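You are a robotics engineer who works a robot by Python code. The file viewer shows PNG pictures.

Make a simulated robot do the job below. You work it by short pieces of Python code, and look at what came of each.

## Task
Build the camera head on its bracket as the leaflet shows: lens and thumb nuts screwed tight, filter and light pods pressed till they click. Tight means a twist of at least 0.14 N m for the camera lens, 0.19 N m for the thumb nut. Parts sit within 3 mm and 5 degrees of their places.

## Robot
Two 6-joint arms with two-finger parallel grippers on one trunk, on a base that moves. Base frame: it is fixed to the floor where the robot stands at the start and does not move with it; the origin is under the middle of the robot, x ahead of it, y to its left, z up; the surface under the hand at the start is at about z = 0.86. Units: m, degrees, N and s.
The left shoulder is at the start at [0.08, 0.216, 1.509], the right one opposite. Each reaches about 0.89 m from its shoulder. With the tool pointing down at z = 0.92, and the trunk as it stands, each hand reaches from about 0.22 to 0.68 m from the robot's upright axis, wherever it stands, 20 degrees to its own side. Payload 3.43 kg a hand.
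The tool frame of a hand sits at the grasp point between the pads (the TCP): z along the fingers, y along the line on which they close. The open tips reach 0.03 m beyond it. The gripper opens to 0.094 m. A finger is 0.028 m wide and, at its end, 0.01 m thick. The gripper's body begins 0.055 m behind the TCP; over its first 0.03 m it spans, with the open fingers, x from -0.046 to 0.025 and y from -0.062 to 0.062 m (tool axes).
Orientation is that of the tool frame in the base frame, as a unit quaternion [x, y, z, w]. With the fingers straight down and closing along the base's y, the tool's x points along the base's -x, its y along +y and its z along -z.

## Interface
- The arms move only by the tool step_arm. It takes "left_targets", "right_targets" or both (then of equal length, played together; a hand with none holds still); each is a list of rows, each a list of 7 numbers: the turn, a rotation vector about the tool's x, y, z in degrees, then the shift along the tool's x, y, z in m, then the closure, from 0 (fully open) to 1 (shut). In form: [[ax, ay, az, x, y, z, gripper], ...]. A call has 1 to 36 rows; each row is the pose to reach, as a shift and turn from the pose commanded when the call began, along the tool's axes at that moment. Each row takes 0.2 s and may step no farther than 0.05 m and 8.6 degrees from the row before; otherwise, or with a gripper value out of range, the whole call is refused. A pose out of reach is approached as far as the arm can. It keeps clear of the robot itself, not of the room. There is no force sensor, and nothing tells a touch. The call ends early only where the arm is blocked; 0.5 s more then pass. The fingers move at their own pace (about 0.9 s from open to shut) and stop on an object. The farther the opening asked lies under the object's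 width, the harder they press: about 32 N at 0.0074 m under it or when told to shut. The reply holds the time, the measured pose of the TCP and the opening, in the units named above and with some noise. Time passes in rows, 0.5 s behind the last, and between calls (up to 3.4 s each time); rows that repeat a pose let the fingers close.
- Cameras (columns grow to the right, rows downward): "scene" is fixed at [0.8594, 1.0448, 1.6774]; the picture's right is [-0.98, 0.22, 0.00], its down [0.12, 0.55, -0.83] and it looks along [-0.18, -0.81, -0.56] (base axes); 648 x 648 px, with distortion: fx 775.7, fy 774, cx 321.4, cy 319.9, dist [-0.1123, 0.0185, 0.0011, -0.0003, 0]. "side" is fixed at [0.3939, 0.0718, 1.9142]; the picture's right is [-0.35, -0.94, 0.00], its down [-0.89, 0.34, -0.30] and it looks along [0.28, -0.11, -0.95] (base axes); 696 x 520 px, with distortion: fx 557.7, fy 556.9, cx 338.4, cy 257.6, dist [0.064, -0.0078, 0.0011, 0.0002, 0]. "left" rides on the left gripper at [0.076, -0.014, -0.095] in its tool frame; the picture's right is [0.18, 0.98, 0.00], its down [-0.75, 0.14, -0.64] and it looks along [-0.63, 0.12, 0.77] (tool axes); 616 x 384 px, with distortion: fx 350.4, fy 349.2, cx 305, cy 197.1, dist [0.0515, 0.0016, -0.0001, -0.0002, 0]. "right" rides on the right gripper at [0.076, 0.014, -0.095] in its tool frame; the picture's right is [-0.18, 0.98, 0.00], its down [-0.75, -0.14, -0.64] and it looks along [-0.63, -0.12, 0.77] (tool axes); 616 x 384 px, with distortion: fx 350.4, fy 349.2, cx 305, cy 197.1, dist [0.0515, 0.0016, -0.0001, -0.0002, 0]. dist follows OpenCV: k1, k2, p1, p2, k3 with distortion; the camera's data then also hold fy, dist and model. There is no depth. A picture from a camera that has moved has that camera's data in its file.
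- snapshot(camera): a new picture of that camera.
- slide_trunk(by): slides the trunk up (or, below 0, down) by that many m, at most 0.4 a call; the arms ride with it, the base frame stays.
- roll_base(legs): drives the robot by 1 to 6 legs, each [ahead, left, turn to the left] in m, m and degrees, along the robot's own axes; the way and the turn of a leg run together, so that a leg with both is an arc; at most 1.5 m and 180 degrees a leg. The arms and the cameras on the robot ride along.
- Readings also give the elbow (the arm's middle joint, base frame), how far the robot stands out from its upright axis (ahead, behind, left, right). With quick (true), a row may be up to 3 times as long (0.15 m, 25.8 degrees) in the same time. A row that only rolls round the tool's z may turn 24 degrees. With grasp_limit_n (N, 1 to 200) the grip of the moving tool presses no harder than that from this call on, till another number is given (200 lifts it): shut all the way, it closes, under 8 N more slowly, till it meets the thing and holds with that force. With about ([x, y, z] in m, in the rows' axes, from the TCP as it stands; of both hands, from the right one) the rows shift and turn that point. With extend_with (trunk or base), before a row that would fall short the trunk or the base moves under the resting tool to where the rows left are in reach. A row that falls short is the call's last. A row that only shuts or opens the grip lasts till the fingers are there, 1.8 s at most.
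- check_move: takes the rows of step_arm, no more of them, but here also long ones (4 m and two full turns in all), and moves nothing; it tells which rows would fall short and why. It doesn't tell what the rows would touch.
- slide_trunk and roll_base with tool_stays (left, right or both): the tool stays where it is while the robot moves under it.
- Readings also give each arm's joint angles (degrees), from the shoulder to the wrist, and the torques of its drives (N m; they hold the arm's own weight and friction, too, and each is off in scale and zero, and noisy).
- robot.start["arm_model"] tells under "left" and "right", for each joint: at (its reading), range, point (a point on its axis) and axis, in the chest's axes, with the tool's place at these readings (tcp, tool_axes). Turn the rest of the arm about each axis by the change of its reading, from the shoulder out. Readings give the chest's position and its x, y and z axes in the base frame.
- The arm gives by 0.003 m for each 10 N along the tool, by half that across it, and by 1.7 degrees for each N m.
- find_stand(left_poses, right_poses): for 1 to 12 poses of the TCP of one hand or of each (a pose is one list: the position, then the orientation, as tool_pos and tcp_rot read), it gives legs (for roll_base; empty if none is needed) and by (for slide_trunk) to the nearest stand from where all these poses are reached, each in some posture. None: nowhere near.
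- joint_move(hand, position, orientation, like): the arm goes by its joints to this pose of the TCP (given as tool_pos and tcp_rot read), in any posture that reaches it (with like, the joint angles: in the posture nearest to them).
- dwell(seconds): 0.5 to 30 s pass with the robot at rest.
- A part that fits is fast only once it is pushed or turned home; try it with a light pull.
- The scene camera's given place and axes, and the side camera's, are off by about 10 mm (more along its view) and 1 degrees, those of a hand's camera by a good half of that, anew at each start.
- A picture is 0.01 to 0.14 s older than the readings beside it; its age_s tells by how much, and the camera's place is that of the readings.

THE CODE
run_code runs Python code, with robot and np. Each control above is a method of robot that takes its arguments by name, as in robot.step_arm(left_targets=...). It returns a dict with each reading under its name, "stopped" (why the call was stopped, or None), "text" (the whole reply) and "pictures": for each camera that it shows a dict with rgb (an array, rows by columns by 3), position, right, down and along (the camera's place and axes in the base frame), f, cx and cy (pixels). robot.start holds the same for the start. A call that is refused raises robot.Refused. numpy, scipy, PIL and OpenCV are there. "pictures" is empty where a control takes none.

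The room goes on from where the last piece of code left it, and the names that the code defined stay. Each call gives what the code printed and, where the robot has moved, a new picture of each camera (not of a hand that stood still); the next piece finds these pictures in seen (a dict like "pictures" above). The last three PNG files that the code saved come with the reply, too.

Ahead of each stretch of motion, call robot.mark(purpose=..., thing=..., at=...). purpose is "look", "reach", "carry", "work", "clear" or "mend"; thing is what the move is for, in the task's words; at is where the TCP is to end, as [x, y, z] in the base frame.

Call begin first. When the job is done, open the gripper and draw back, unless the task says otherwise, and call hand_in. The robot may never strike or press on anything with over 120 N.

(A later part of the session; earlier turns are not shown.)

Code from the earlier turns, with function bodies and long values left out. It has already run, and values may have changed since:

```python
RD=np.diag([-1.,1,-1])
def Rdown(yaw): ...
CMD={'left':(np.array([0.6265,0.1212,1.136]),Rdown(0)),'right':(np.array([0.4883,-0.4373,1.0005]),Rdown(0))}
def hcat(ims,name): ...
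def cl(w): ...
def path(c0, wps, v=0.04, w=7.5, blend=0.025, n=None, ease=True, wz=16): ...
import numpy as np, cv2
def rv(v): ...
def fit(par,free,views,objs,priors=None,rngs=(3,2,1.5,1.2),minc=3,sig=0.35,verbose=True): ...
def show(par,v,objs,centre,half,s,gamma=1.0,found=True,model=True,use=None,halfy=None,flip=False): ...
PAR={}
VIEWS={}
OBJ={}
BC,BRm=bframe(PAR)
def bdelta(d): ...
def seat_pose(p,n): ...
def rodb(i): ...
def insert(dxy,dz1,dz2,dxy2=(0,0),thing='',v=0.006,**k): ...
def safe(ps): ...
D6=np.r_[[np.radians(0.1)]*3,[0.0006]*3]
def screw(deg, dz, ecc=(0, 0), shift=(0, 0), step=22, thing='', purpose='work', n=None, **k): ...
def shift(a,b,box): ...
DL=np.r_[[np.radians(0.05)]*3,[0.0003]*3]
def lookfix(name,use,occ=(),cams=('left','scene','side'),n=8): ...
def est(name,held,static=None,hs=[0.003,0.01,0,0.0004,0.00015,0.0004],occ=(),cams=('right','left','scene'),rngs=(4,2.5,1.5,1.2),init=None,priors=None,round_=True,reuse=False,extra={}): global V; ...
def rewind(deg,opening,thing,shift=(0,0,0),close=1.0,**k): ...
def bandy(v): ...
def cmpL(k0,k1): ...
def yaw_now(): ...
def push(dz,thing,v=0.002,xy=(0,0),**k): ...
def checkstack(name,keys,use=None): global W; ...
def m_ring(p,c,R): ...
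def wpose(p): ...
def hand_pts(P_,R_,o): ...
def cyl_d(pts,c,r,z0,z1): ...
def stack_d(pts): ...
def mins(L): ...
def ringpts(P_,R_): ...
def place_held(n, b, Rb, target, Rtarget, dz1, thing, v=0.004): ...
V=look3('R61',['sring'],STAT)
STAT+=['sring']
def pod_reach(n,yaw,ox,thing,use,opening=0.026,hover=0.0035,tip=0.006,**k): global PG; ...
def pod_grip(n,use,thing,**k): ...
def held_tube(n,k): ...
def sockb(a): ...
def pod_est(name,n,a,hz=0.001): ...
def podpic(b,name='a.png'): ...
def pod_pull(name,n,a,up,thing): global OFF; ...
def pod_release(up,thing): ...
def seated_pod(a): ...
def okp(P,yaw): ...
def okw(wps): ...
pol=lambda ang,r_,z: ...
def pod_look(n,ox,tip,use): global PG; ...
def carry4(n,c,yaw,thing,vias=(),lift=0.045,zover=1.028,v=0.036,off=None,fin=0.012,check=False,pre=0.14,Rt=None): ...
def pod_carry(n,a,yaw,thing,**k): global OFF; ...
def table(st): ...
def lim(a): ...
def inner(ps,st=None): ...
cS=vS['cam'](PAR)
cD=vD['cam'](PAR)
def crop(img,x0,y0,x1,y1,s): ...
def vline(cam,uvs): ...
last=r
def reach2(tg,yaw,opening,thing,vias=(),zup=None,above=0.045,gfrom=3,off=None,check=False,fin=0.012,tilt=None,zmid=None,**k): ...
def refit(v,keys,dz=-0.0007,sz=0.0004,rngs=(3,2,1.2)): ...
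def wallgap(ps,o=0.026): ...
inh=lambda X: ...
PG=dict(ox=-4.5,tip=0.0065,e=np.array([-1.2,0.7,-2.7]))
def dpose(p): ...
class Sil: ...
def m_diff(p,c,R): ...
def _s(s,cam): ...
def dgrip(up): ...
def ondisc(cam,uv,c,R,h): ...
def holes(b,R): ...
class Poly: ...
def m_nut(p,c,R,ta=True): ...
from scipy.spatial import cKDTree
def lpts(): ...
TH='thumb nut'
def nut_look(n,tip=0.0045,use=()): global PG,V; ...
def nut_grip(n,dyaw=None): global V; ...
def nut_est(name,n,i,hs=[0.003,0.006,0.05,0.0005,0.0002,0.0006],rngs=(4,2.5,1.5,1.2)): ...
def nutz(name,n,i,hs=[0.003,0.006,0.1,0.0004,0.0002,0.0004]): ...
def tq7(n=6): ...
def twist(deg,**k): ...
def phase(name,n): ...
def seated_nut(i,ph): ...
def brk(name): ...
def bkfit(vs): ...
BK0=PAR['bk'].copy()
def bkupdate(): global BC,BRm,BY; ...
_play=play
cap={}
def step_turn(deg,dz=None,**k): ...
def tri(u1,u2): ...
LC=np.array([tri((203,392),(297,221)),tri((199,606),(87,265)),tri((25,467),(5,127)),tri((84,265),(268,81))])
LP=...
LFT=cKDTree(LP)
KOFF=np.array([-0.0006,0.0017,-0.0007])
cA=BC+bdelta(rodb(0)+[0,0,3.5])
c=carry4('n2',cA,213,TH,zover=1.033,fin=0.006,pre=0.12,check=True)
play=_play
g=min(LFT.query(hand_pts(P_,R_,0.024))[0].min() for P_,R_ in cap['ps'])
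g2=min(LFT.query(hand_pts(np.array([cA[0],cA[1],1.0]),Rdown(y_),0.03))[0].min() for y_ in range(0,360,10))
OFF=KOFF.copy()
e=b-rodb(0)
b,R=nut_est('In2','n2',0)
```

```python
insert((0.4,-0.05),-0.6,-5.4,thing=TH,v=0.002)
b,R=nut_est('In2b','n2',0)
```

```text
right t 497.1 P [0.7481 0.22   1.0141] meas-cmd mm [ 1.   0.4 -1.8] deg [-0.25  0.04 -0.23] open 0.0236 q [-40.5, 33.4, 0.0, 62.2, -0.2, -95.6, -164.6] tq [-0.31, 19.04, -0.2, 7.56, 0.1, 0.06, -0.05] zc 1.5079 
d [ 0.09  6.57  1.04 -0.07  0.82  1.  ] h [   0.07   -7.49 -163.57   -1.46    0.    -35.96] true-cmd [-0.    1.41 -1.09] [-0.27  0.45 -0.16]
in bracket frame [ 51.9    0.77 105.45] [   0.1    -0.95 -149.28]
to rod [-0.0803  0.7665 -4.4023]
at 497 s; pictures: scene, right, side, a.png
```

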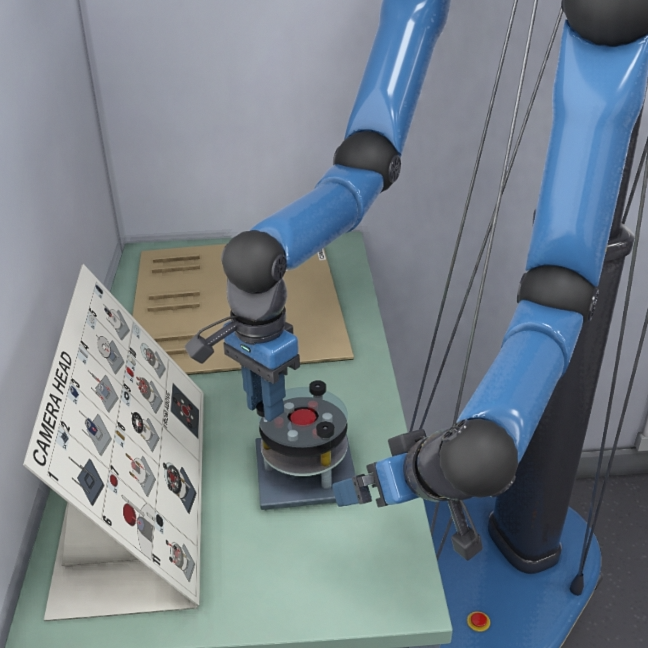

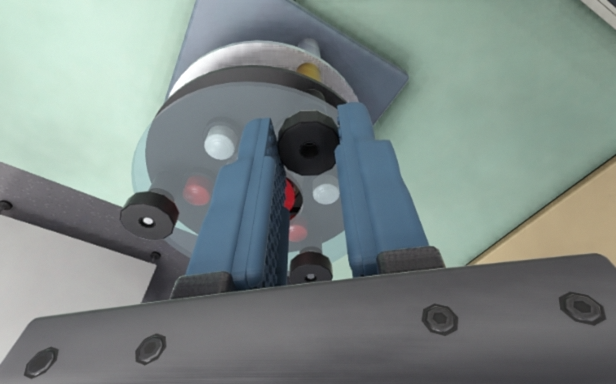

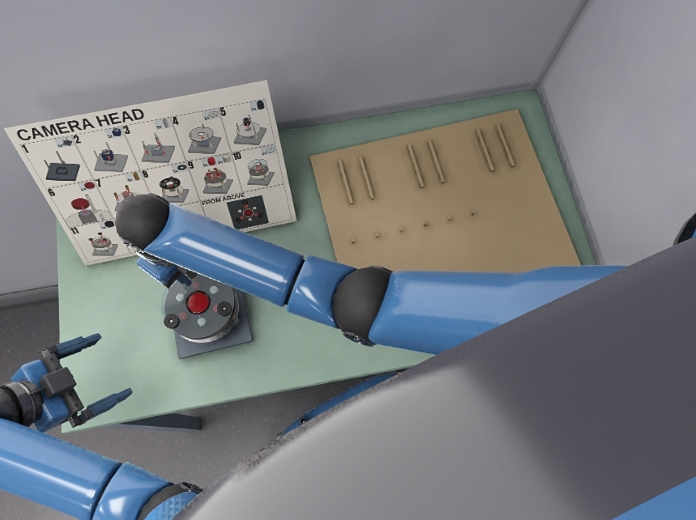

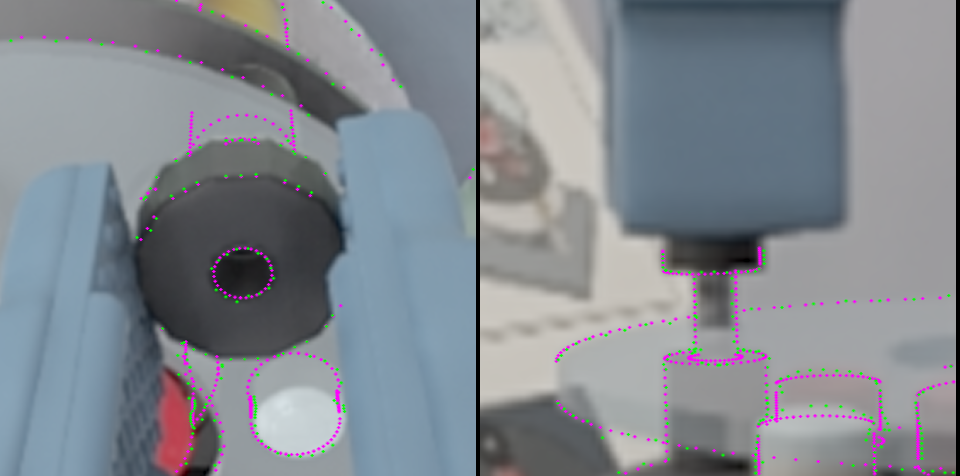

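```python
insert((0,0),-2.0,-6.5,thing=TH,v=0.003); OFF=OFF+[0,0,0.0018]
b,R=nutz('In2c','n2',0)
assert 99.9<b[2]<101.8
screw(330,0.2,ecc=(-1.3,0),thing=TH); OFF=OFF+[0,0,-0.0007]
b,R=nutz('Sn2a','n2',0)
```

```text
right t 498.2 P [0.7469 0.2207 1.009 ] meas-cmd mm [-0.2  1.1 -0.4] deg [-0.36  0.01 -0.23] open 0.0236 q [-40.5, 33.7, 0.0, 60.6, -0.2, -94.6, -164.7] tq [-1.62, 19.73, 0.26, 7.03, 0.23, 0.93, 0.01] zc 1.5091 
d [-1.28  4.65  3.63  0.31  0.67  0.97] h [  -0.02   -8.97 -159.59   -1.48    0.01  -35.95] true-cmd [-0.13  1.39  0.8 ] [-0.41  0.26 -0.04]
in bracket frame [ 51.92   0.67 100.85] [   0.31   -0.92 -148.94]
to rod [-0.0521  0.6652 -9.003 ]
nut foot over diffuser 3.35
right t 501.7 P [0.748  0.2197 1.01  ] meas-cmd mm [0.4 0.5 0.8] deg [-0.08 -0.32 -0.07] open 0.0236 q [-40.4, 33.3, 0.0, 61.2, -0.2, -94.3, 165.1] tq [-0.41, 17.6, -0.36, 6.18, 0.12, 0.22, -0.01] zc 1.509 
d [2.49 5.02 4.46 0.22 0.96 0.14] h [   0.06   -5.65 -157.55   -1.37   -0.04  -36.14] true-cmd [0.31 1.09 0.4 ] [0.1  0.   0.24]
in bracket frame [ 52.35   0.73 100.08] [  -0.03   -0.24 -118.54]
to rod [ 0.3775  0.732  -9.7727]
nut foot over diffuser 2.58
at 502 s; pictures: scene, right, side, a.png
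```

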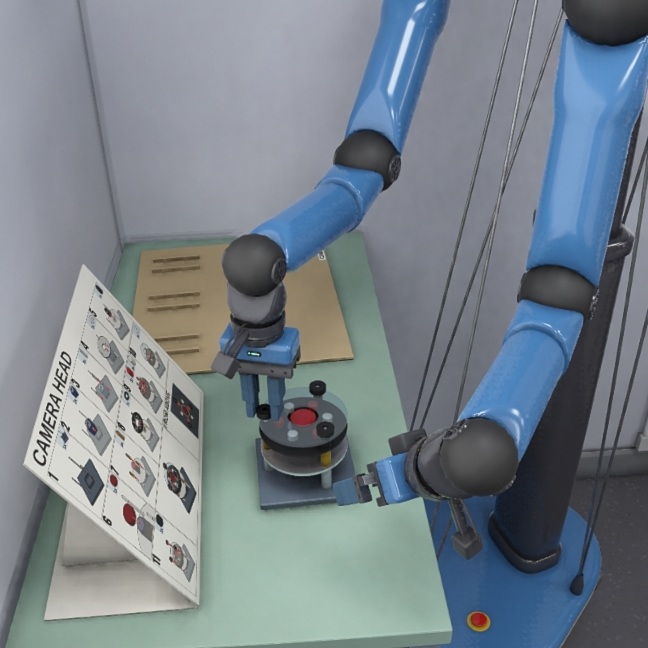

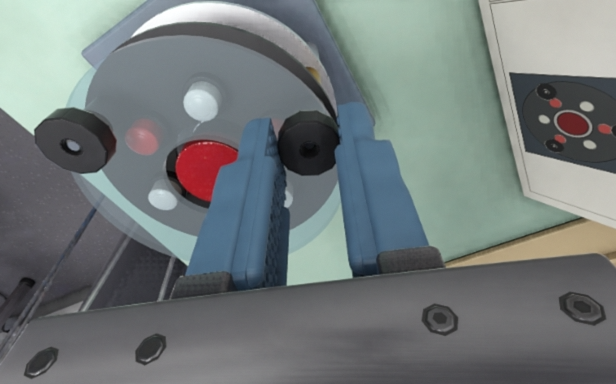

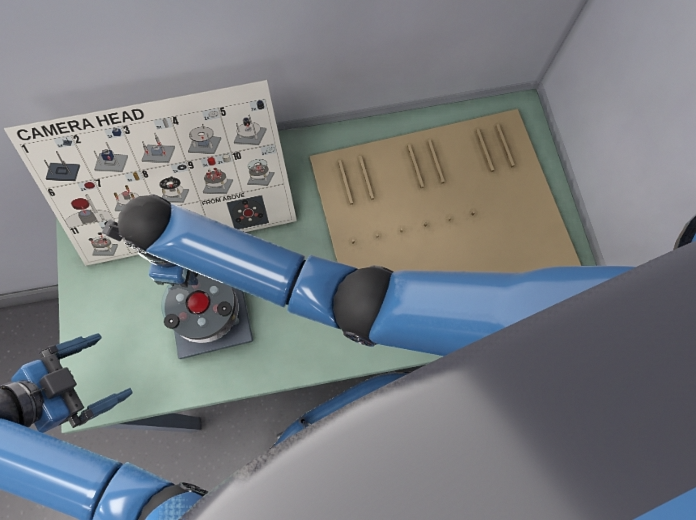

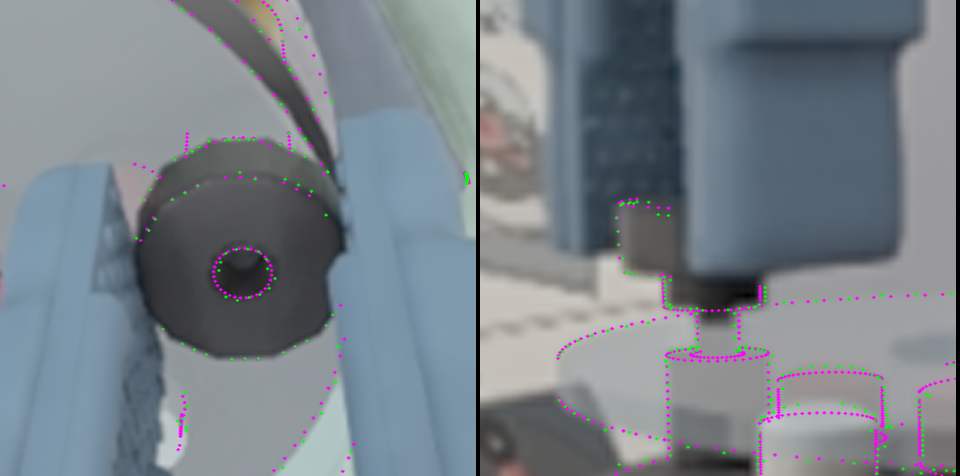

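```python
sh=BRm.T@(CMD['right'][1]@RD@np.array([-1.3,0,0]))
rewind(330,0.030,TH,shift=(sh[0]+0.3,sh[1]-0.2,0.0),grasp_limit_n=22); PAR['h_n2'][3]=0; PAR['h_n2'][5]+=0.001; OFF=np.array([-0.0002,0.0014,-0.0007])
screw(330,0.9,thing=TH); b,R=nutz('Sn2b','n2',0)
assert 98.7<b[2]<99.7
rewind(330,0.030,TH); screw(330,0.9,thing=TH); b,R=nutz('Sn2c','n2',0)
assert 97.8<b[2]<98.8
rewind(330,0.030,TH); screw(330,0.9,thing=TH); b,R=nutz('Sn2d','n2',0); print(phase('ph','n2'))
```

```text
right t 506.4 P [0.7479 0.2207 1.0081] meas-cmd mm [-0.5  0.6 -1.1] deg [ 0.14 -0.08  0.24] open 0.0238 q [-40.3, 33.7, 0.0, 60.4, 0.1, -94.1, -165.2] tq [-0.43, 19.54, -0.08, 7.3, 0.07, 0.25, 0.02] zc 1.509 
right t 509.9 P [0.7488 0.2212 1.0079] meas-cmd mm [ 0.4  1.1 -0.4] deg [0.   0.   0.18] open 0.0238 q [-40.3, 33.7, 0.0, 60.2, 0.1, -93.9, 164.9] tq [-0.05, 19.88, -0.24, 6.64, 0.11, 0.27, -0.1] zc 1.509 
d [1.74 5.3  2.92 0.58 0.79 0.22] h [   0.27   -4.41 -171.82   -0.01   -0.01  -35.12] true-cmd [ 0.23  1.3  -0.6 ] [0.16 0.35 0.28]
in bracket frame [52.34  0.68 99.2 ] [  -0.34   -0.33 -119.31]
to rod [  0.3635   0.6752 -10.6557]
nut foot over diffuser 1.7
right t 514.8 P [0.749  0.2212 1.0081] meas-cmd mm [ 0.6  1.1 -0.2] deg [-0.03  0.11  0.1 ] open 0.0227 q [-40.3, 33.8, 0.0, 60.0, 0.0, -94.0, -165.1] tq [-0.04, 18.92, -0.76, 7.52, 0.1, 0.18, -0.15] zc 1.509 
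right t 518.2 P [0.7485 0.2205 1.0068] meas-cmd mm [ 0.1  0.4 -0.6] deg [0.2  0.12 0.09] open 0.0227 q [-40.3, 33.5, 0.0, 60.4, 0.2, -93.8, 164.9] tq [-1.23, 18.58, 0.08, 6.48, 0.21, 0.46, 0.01] zc 1.5076 
d [1.88 5.07 3.99 0.43 0.76 0.27] h [   0.45   -3.26 -167.18    0.07   -0.05  -35.37] true-cmd [ 0.32  1.28 -0.4 ] [0.25 0.37 0.3 ]
in bracket frame [52.35  0.64 98.25] [  -0.41   -0.21 -119.03]
to rod [  0.3731   0.6443 -11.6038]
nut foot over diffuser 0.75
right t 523.0 P [0.7485 0.2202 1.0064] meas-cmd mm [ 0.1  0.1 -1. ] deg [0.11 0.03 0.24] open 0.0242 q [-40.3, 33.6, 0.0, 60.2, 0.2, -93.7, -165.2] tq [-0.03, 19.29, -0.49, 7.07, 0.06, 0.18, -0.07] zc 1.5081 
right t 526.6 P [0.7484 0.2211 1.0056] meas-cmd mm [-0.   1.  -0.9] deg [-0.04 -0.16  0.09] open 0.0242 q [-40.4, 33.8, 0.0, 59.7, -0.1, -93.5, 165.0] tq [-0.06, 19.34, -0.23, 6.96, 0.04, 0.08, 0.09] zc 1.5081 
d [0.65 4.7  5.84 0.28 0.72 0.2 ] h [   0.63   -2.75 -271.68    0.52   -0.03  -34.59] true-cmd [ 0.38  1.74 -0.85] [0.04 0.15 0.42]
in bracket frame [52.38  0.57 97.68] [  -0.08   -0.22 -124.9 ]
to rod [  0.4013   0.5727 -12.174 ]
nut foot over diffuser 0.18
5.420317260715159
at 527 s; pictures: scene, right, side, a.png
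```

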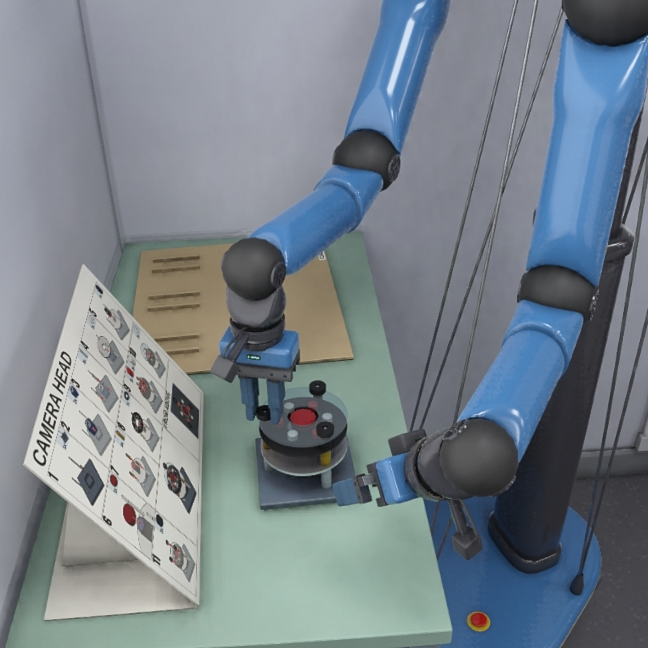

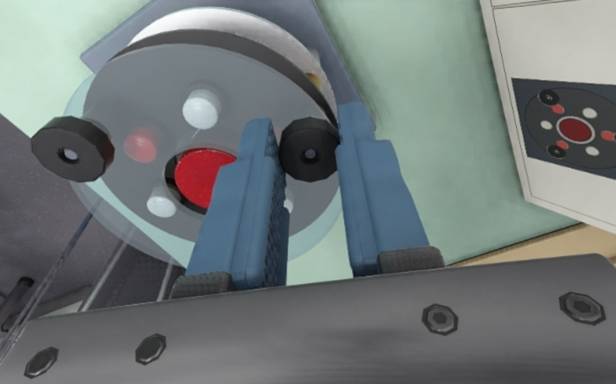

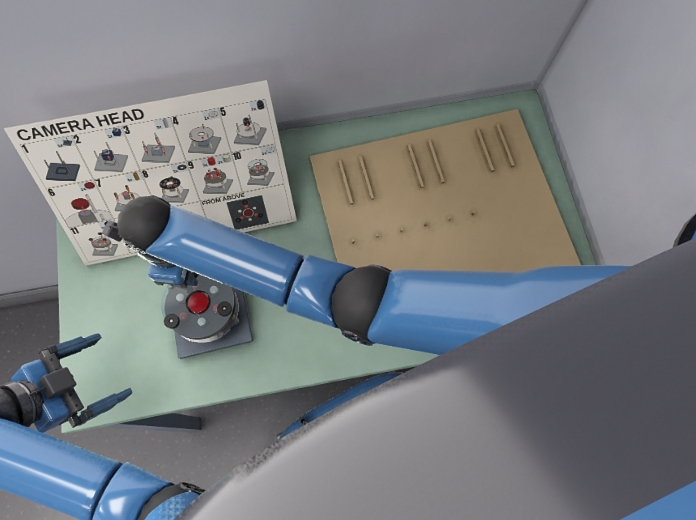

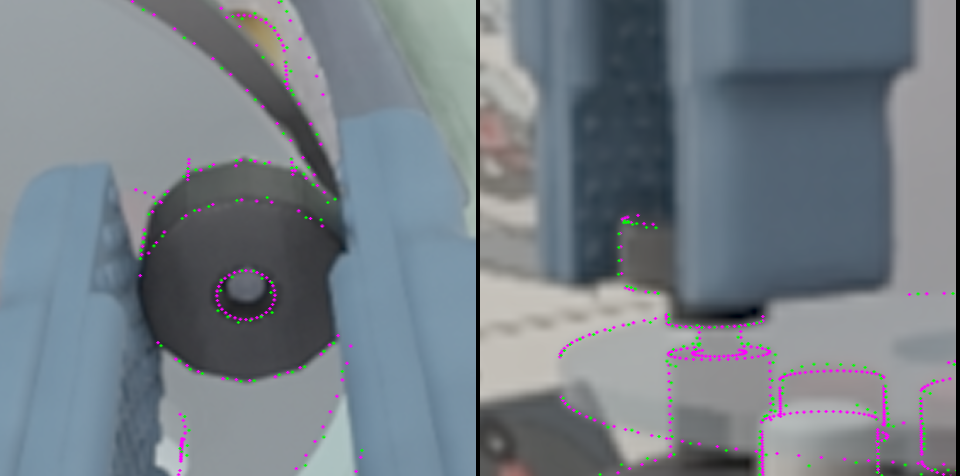

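```python
b,R=nutz('Sn2e','n2',0)
rewind(221,0.030,TH); print(phase('ph','n2'))
for d_ in (44,22,22,20,18,15):
    tq,ye=step_turn(d_); p1=phase('ph','n2'); print('phase',round(p1,1))
    if tq>0.2 or last['right_opening']>0.0232: break
```

```text
d [0.56 4.58 5.88 0.28 0.74 0.22] h [  1.12  -0.08  98.53   0.55  -0.08 -34.64] true-cmd [ 0.39  1.76 -0.83] [0.03 0.14 0.42]
in bracket frame [52.33  0.58 97.65] [  -0.08   -0.03 -103.69]
to rod [  0.3498   0.576  -12.2065]
nut foot over diffuser 0.15
right t 530.8 P [0.748  0.221  1.0057] meas-cmd mm [-0.4  0.9 -0.8] deg [0.   0.   0.06] open 0.024 q [-40.4, 33.7, 0.0, 59.8, 0.0, -93.5, -56.1] tq [-0.36, 19.28, -0.11, 6.81, 0.09, 0.09, -0.09] zc 1.5081 
-5.9421362290303055
j7 -11.9 tq -0.04 open 0.0241 yaw err 0.0 phase 7.2
at 532 s; pictures: scene, right, side, a.png
```

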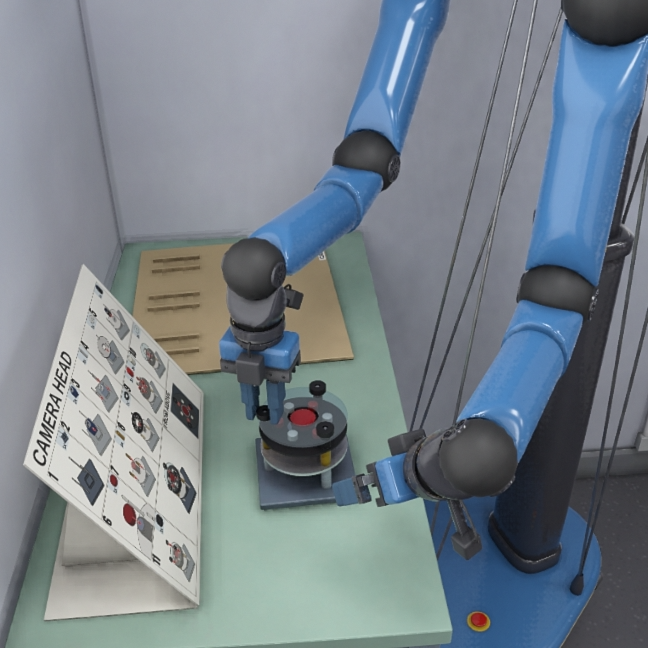

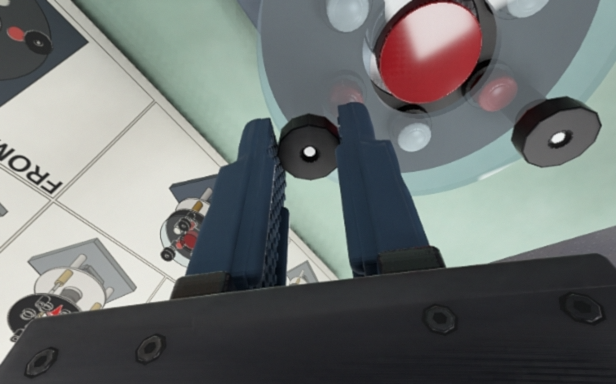

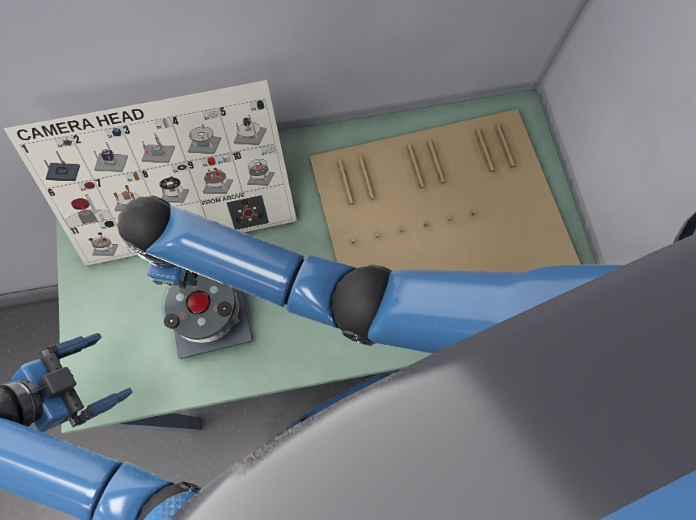

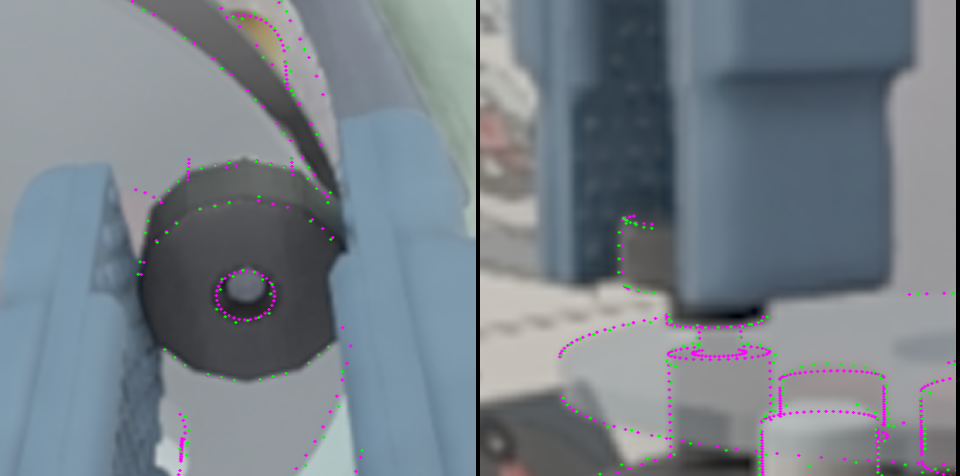

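```python
for i,d_ in enumerate((20,22,22,20,20,18)):
    tq,ye=step_turn(d_,**({'grasp_limit_n':200} if i==0 else {})); p1=phase('ph','n2'); print('phase',round(p1,1))
    if tq>0.2 or ye>0.65 or i==1: break
```

```text
j7 7.6 tq 0.48 open 0.0227 yaw err 0.6 phase -7.9
at 533 s; pictures: scene, right, side
```

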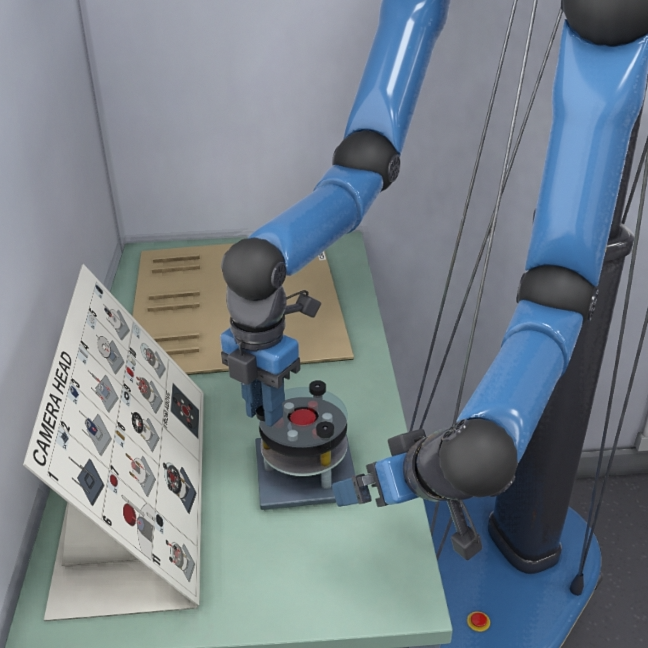

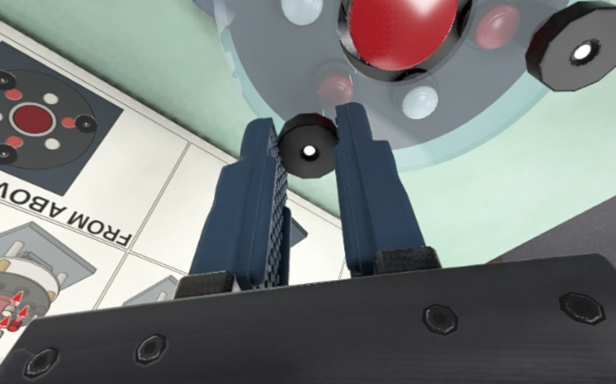

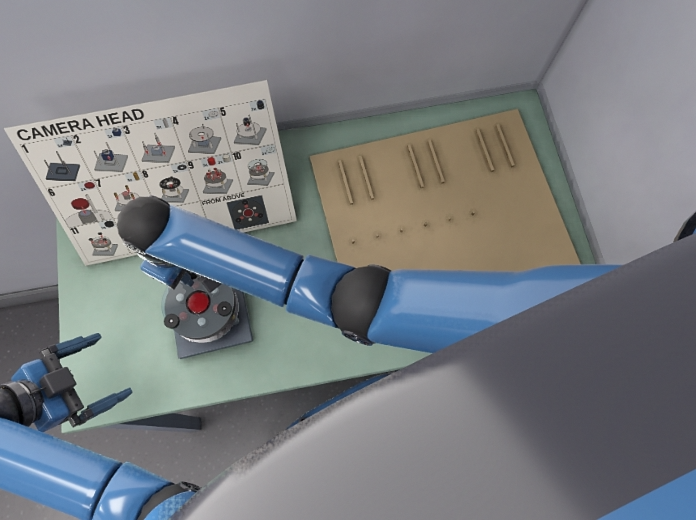

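```python
b,R=est('Sn2f','n2',hs=[0.003,0.006,0.1,0.0004,0.0002,0.0004],extra={'z_sn1':0.001,'z_sn2':0.001,'a_sn1':0.2,'a_sn2':0.2,'s_diff':[0.01,0.01,0,0.0007,0.0007,0.0007]})
print(b,PAR['z_sn1'],PAR['z_sn2'],PAR['s_diff']*1000)
c,R=seat_pose(PAR,'diff'); n=R[:,2]
for i in range(3):
    p=BC+bdelta(rodb(i)); print(i,'diffuser top at rod',((c[2]-((p-c)[:2]@n[:2])/n[2])-BC[2]+PAR['dim_diff'][2])*1000)
hcat([show(PAR,V[1],OBJ,BC+bdelta(rodb(i)-[0,0,10]),24,10,0.6,flip=True,model=False,found=False) for i in (0,2,1)],'a.png'); bkupdate()
```

```text
d [ 4.78 -0.15  2.56  0.45  1.54 -1.28] h [  -0.64   25.42 -137.63   -1.8     0.1   -33.68] true-cmd [ 0.31  2.36 -1.65] [ 0.1  -0.28  0.78]
in bracket frame [51.39  0.45 97.6 ] [-0.2   1.16 40.14]
[51.3949  0.4535 97.5976] [0.0967] [0.0969] [    8.3093    -4.093  -2094.3951    -0.3474    -0.4413    92.7301]
0 diffuser top at rod 97.68681143050715
1 diffuser top at rod 97.0681629711023
2 diffuser top at rod 97.11357491265146
bracket moved [ 0.13 -0.19] mm 0.01 deg
at 533 s; pictures: a.png
```

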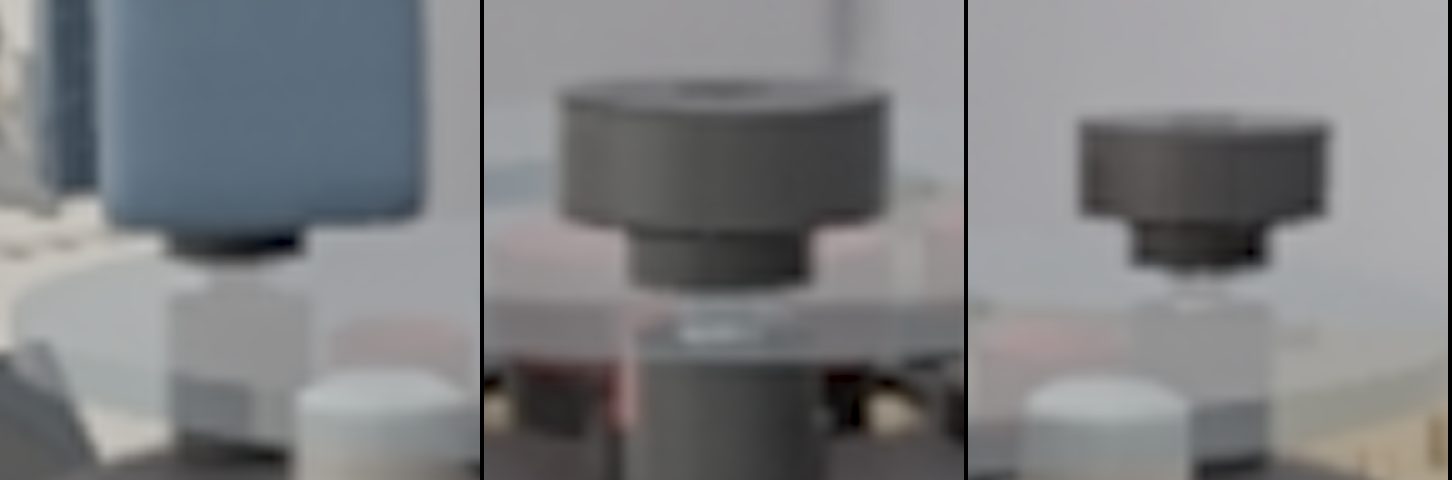

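```python
P0,R0=CMD['right']; y0=yaw_now(); fin=np.array([0.775,0.045,1.042])
ps=[(P0,R0)]+path(CMD['right'],[([P0[0],P0[1],1.045],R0),(fin,Rdown(y0-25))],v=0.035,blend=0.015)
gs=[cl(0.034)]*3+[0.0]*(len(ps)-3); safe(ps)
print(len(ps),min(LFT.query(hand_pts(P_,R_,0.094))[0].min() for P_,R_ in ps),[round(p[0][2],3) for p in ps])
robot.mark(purpose='clear',thing='camera head',at=[float(x) for x in fin])
play({'right':ps},{'right':gs})
seated_nut(0,0)
W=lookfix('End',STAT,cams=('left','scene','side'),n=16)
hcat([show(PAR,W[0],OBJ,BC+[0,0,0.06],115,4,0.6,flip=True,model=False,found=False),show(PAR,W[2],OBJ,BC+[0,0,0.09],57,8,0.7,model=False,found=False)],'a.png')
```

```text
9 0.08777491532564134 [np.float64(1.006), np.float64(1.017), np.float64(1.044), np.float64(1.044), np.float64(1.044), np.float64(1.043), np.float64(1.043), np.float64(1.042), np.float64(1.042)]
right t 535.7 P [0.776  0.0469 1.0403] meas-cmd mm [ 1.   1.9 -1.7] deg [0.   0.   0.06] open 0.0942 q [-23.0, 18.3, 0.0, 91.1, 0.2, -109.3, 15.7] tq [-0.53, 15.43, -0.32, 7.23, -0.11, -0.01, -0.02] zc 1.5085
at 536 s; pictures: scene, right, side, a.png
```

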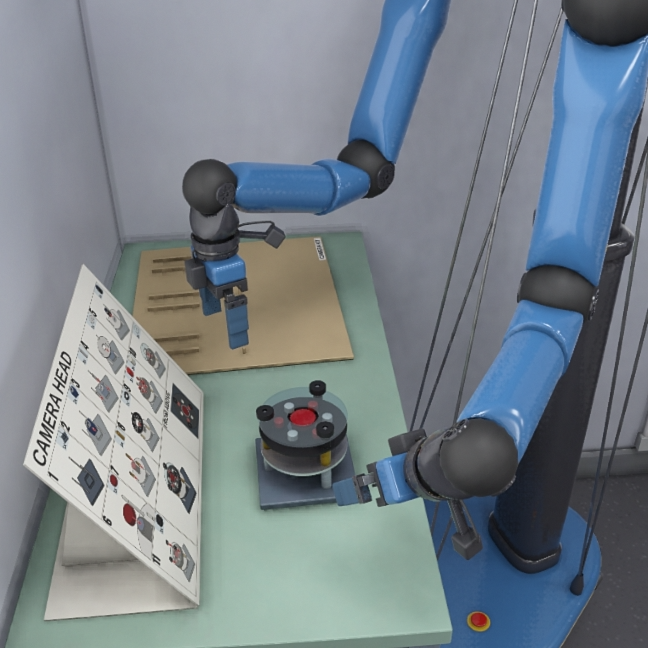

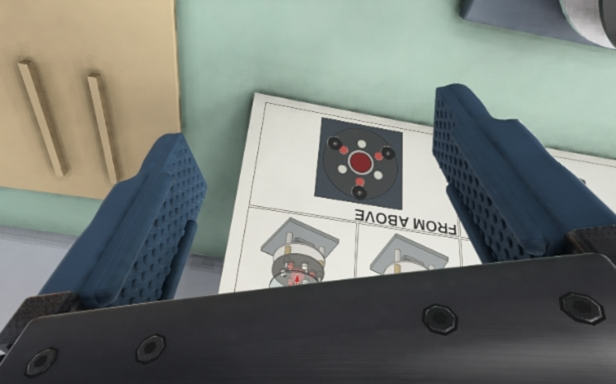

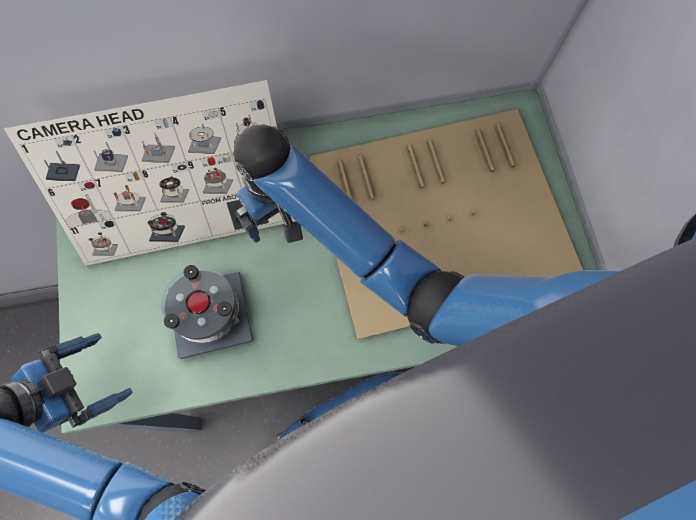

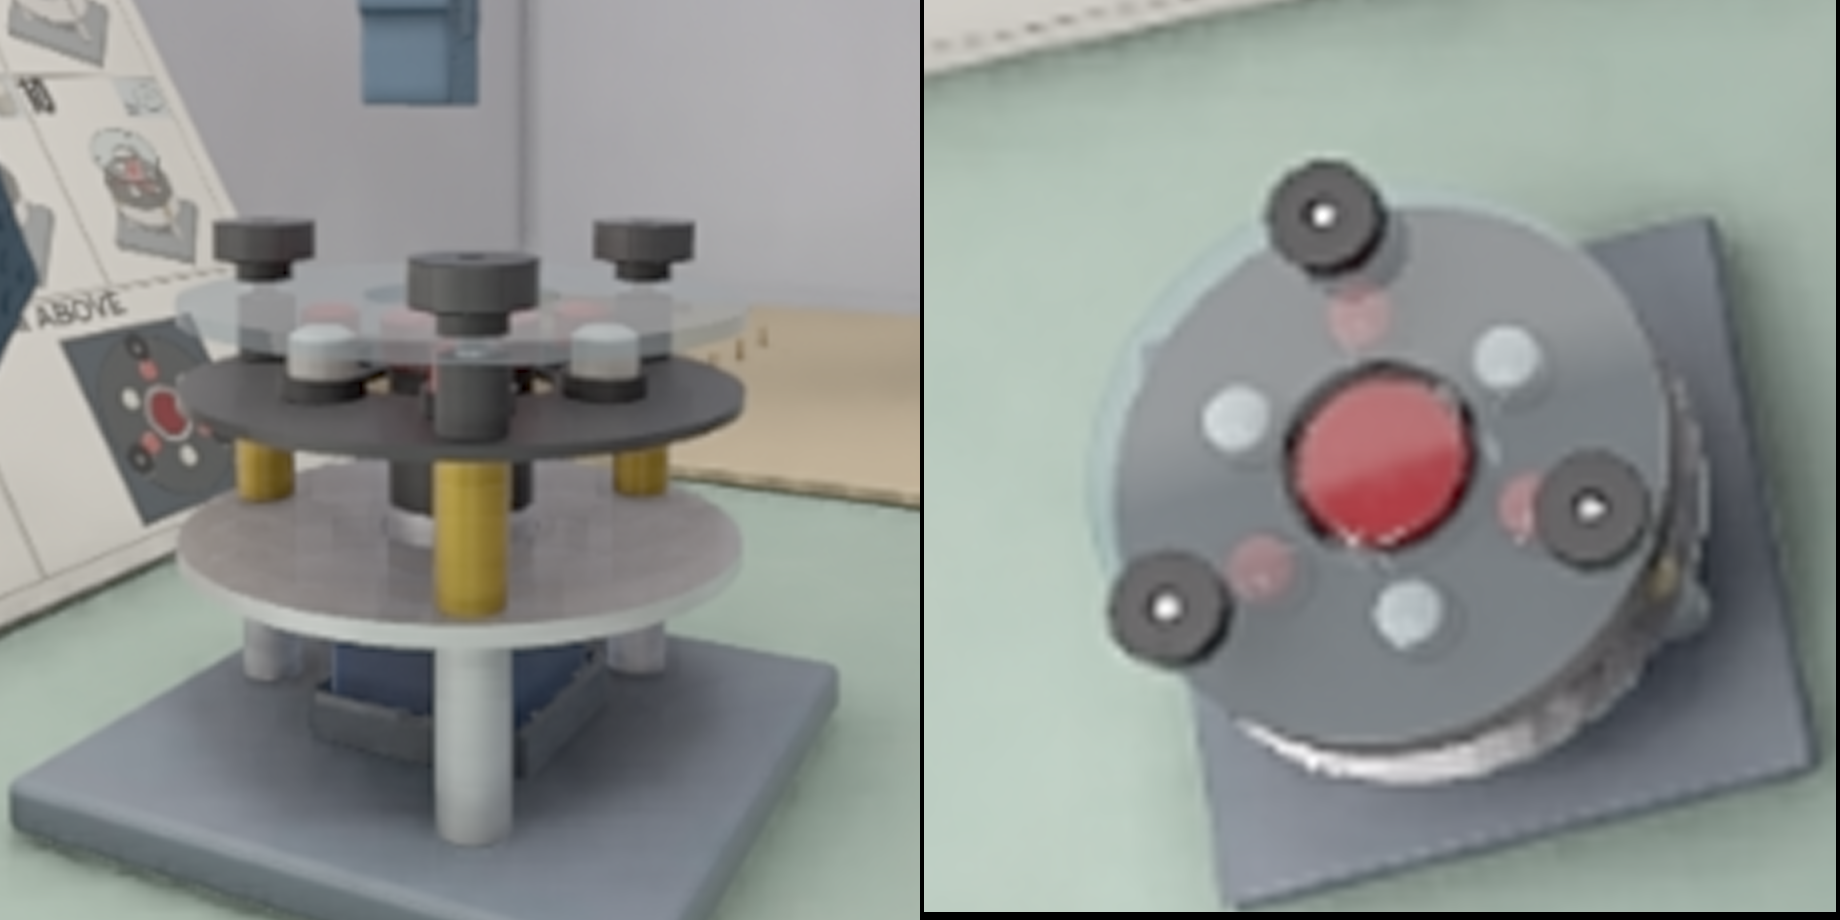

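```python
fr={'d_EndL':DL*2}
for k in ('plate','ring','diff'): fr['s_'+k]=[0.01,0.01,0,0.001,0.001,0.001]
for a in (0,60,120,180,240,300): fr['z_sp%d'%a]=0.001
for i in range(3): fr['z_sn%d'%i]=0.001; fr['a_sn%d'%i]=0.2
sd,st=fit(PAR,fr,W,OBJ,rngs=(2,1.5,1.2,1.2))
for k in ('plate','ring','diff'): s=PAR['s_'+k]; print(k,'centre',np.round(s[3:]*1000,2),'tilt deg',round(np.degrees(np.arccos(rv(s[:3])[2,2])),2))
print('pods',[round(PAR['z_sp%d'%a][0]*1000,2) for a in (0,60,120,180,240,300)],'nuts',[round(PAR['z_sn%d'%i][0]*1000,2) for i in range(3)])
for nm,bx in (('leaflet',(40,330,120,470)),('board',(140,330,200,370)),('bracket',(252,480,290,512))): print(nm,np.round(shift(VIEWS['scene1']['img'],W[1]['img'],bx)[:2],2))
print(last['left_opening'],last['right_opening'])
```

```text
plate centre [ 0.02 -0.56 40.73] tilt deg 0.4
ring centre [ 0.15 -0.75 74.93] tilt deg 0.65
diff centre [-0.24 -0.98 92.31] tilt deg 0.64
pods [np.float64(1.43), np.float64(1.95), np.float64(2.73), np.float64(2.0), np.float64(1.08), np.float64(1.31)] nuts [np.float64(97.21), np.float64(96.4), np.float64(96.49)]
leaflet [-0. -0.]
board [0.16 0.16]
bracket [-0.5 -0. ]
0.0939 0.0942
at 536 s; pictures: none, as the robot has not moved
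```

```python
PAR['s_ring']=np.array([0.0008,-0.0049,-2.0911,-0.0001,0.0003,0.0751]); k1=PAR['bk'].copy(); PAR['bk']=BK0.copy()
for a in (0,60,120,180,240,300): PAR['z_sp%d'%a][0]=0.0015
for k,aa in (('Iw2b',(0,120)),('Hw2',(0,120)),('Iw3b',(0,240)),('Hr3',(120,240))):
    v=VIEWS[k]; fr={v['key']:D6*2,'s_ring':[0.003,0.003,0.003,0.0005,0.0005,0]}; fr.update({'z_sp%d'%a:0.002 for a in aa})
    sd,st=fit(PAR,fr,[v],OBJ,rngs=(3,2,1.2),verbose=False); print(k,[(a,round(PAR['z_sp%d'%a][0]*1000,2),round(sd['z_sp%d'%a][0]*1000,2)) for a in aa])
    for a in aa: PAR['z_sp%d'%a][0]=0.0015
PAR['bk']=k1
hcat([crop(VIEWS['Iw2b']['img'],160,30,460,180,5)],'a.png')
```

```text
Iw2b [(0, np.float64(1.67), np.float64(0.1)), (120, np.float64(1.59), np.float64(0.13))]
Hw2 [(0, np.float64(1.64), np.float64(0.12)), (120, np.float64(1.62), np.float64(0.13))]
Iw3b [(0, np.float64(1.67), np.float64(0.12)), (240, np.float64(1.76), np.float64(0.1))]
Hr3 [(120, np.float64(1.62), np.float64(0.36)), (240, np.float64(1.81), np.float64(0.17))]
at 536 s; pictures: a.png
```

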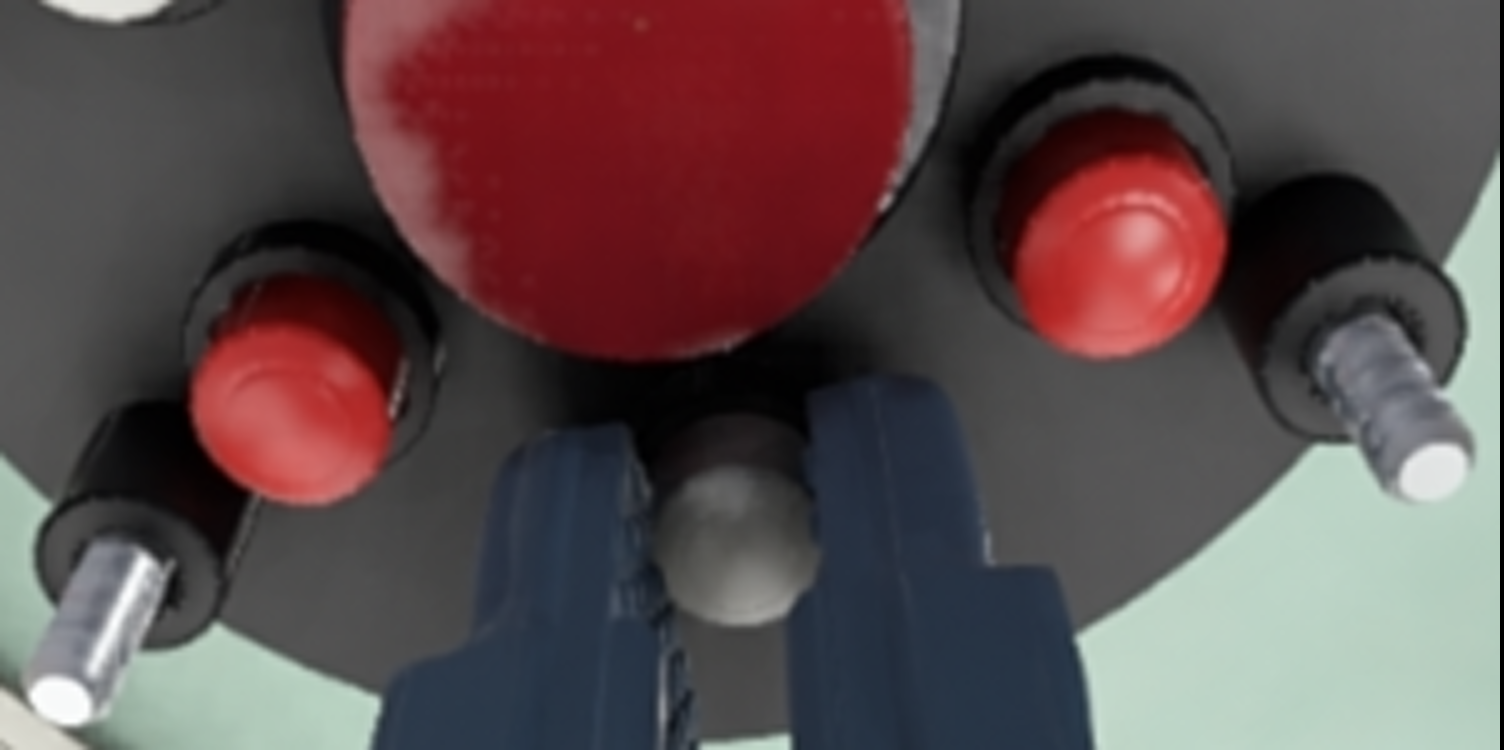

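Request:
hand_in()

```text
Handed in.
```

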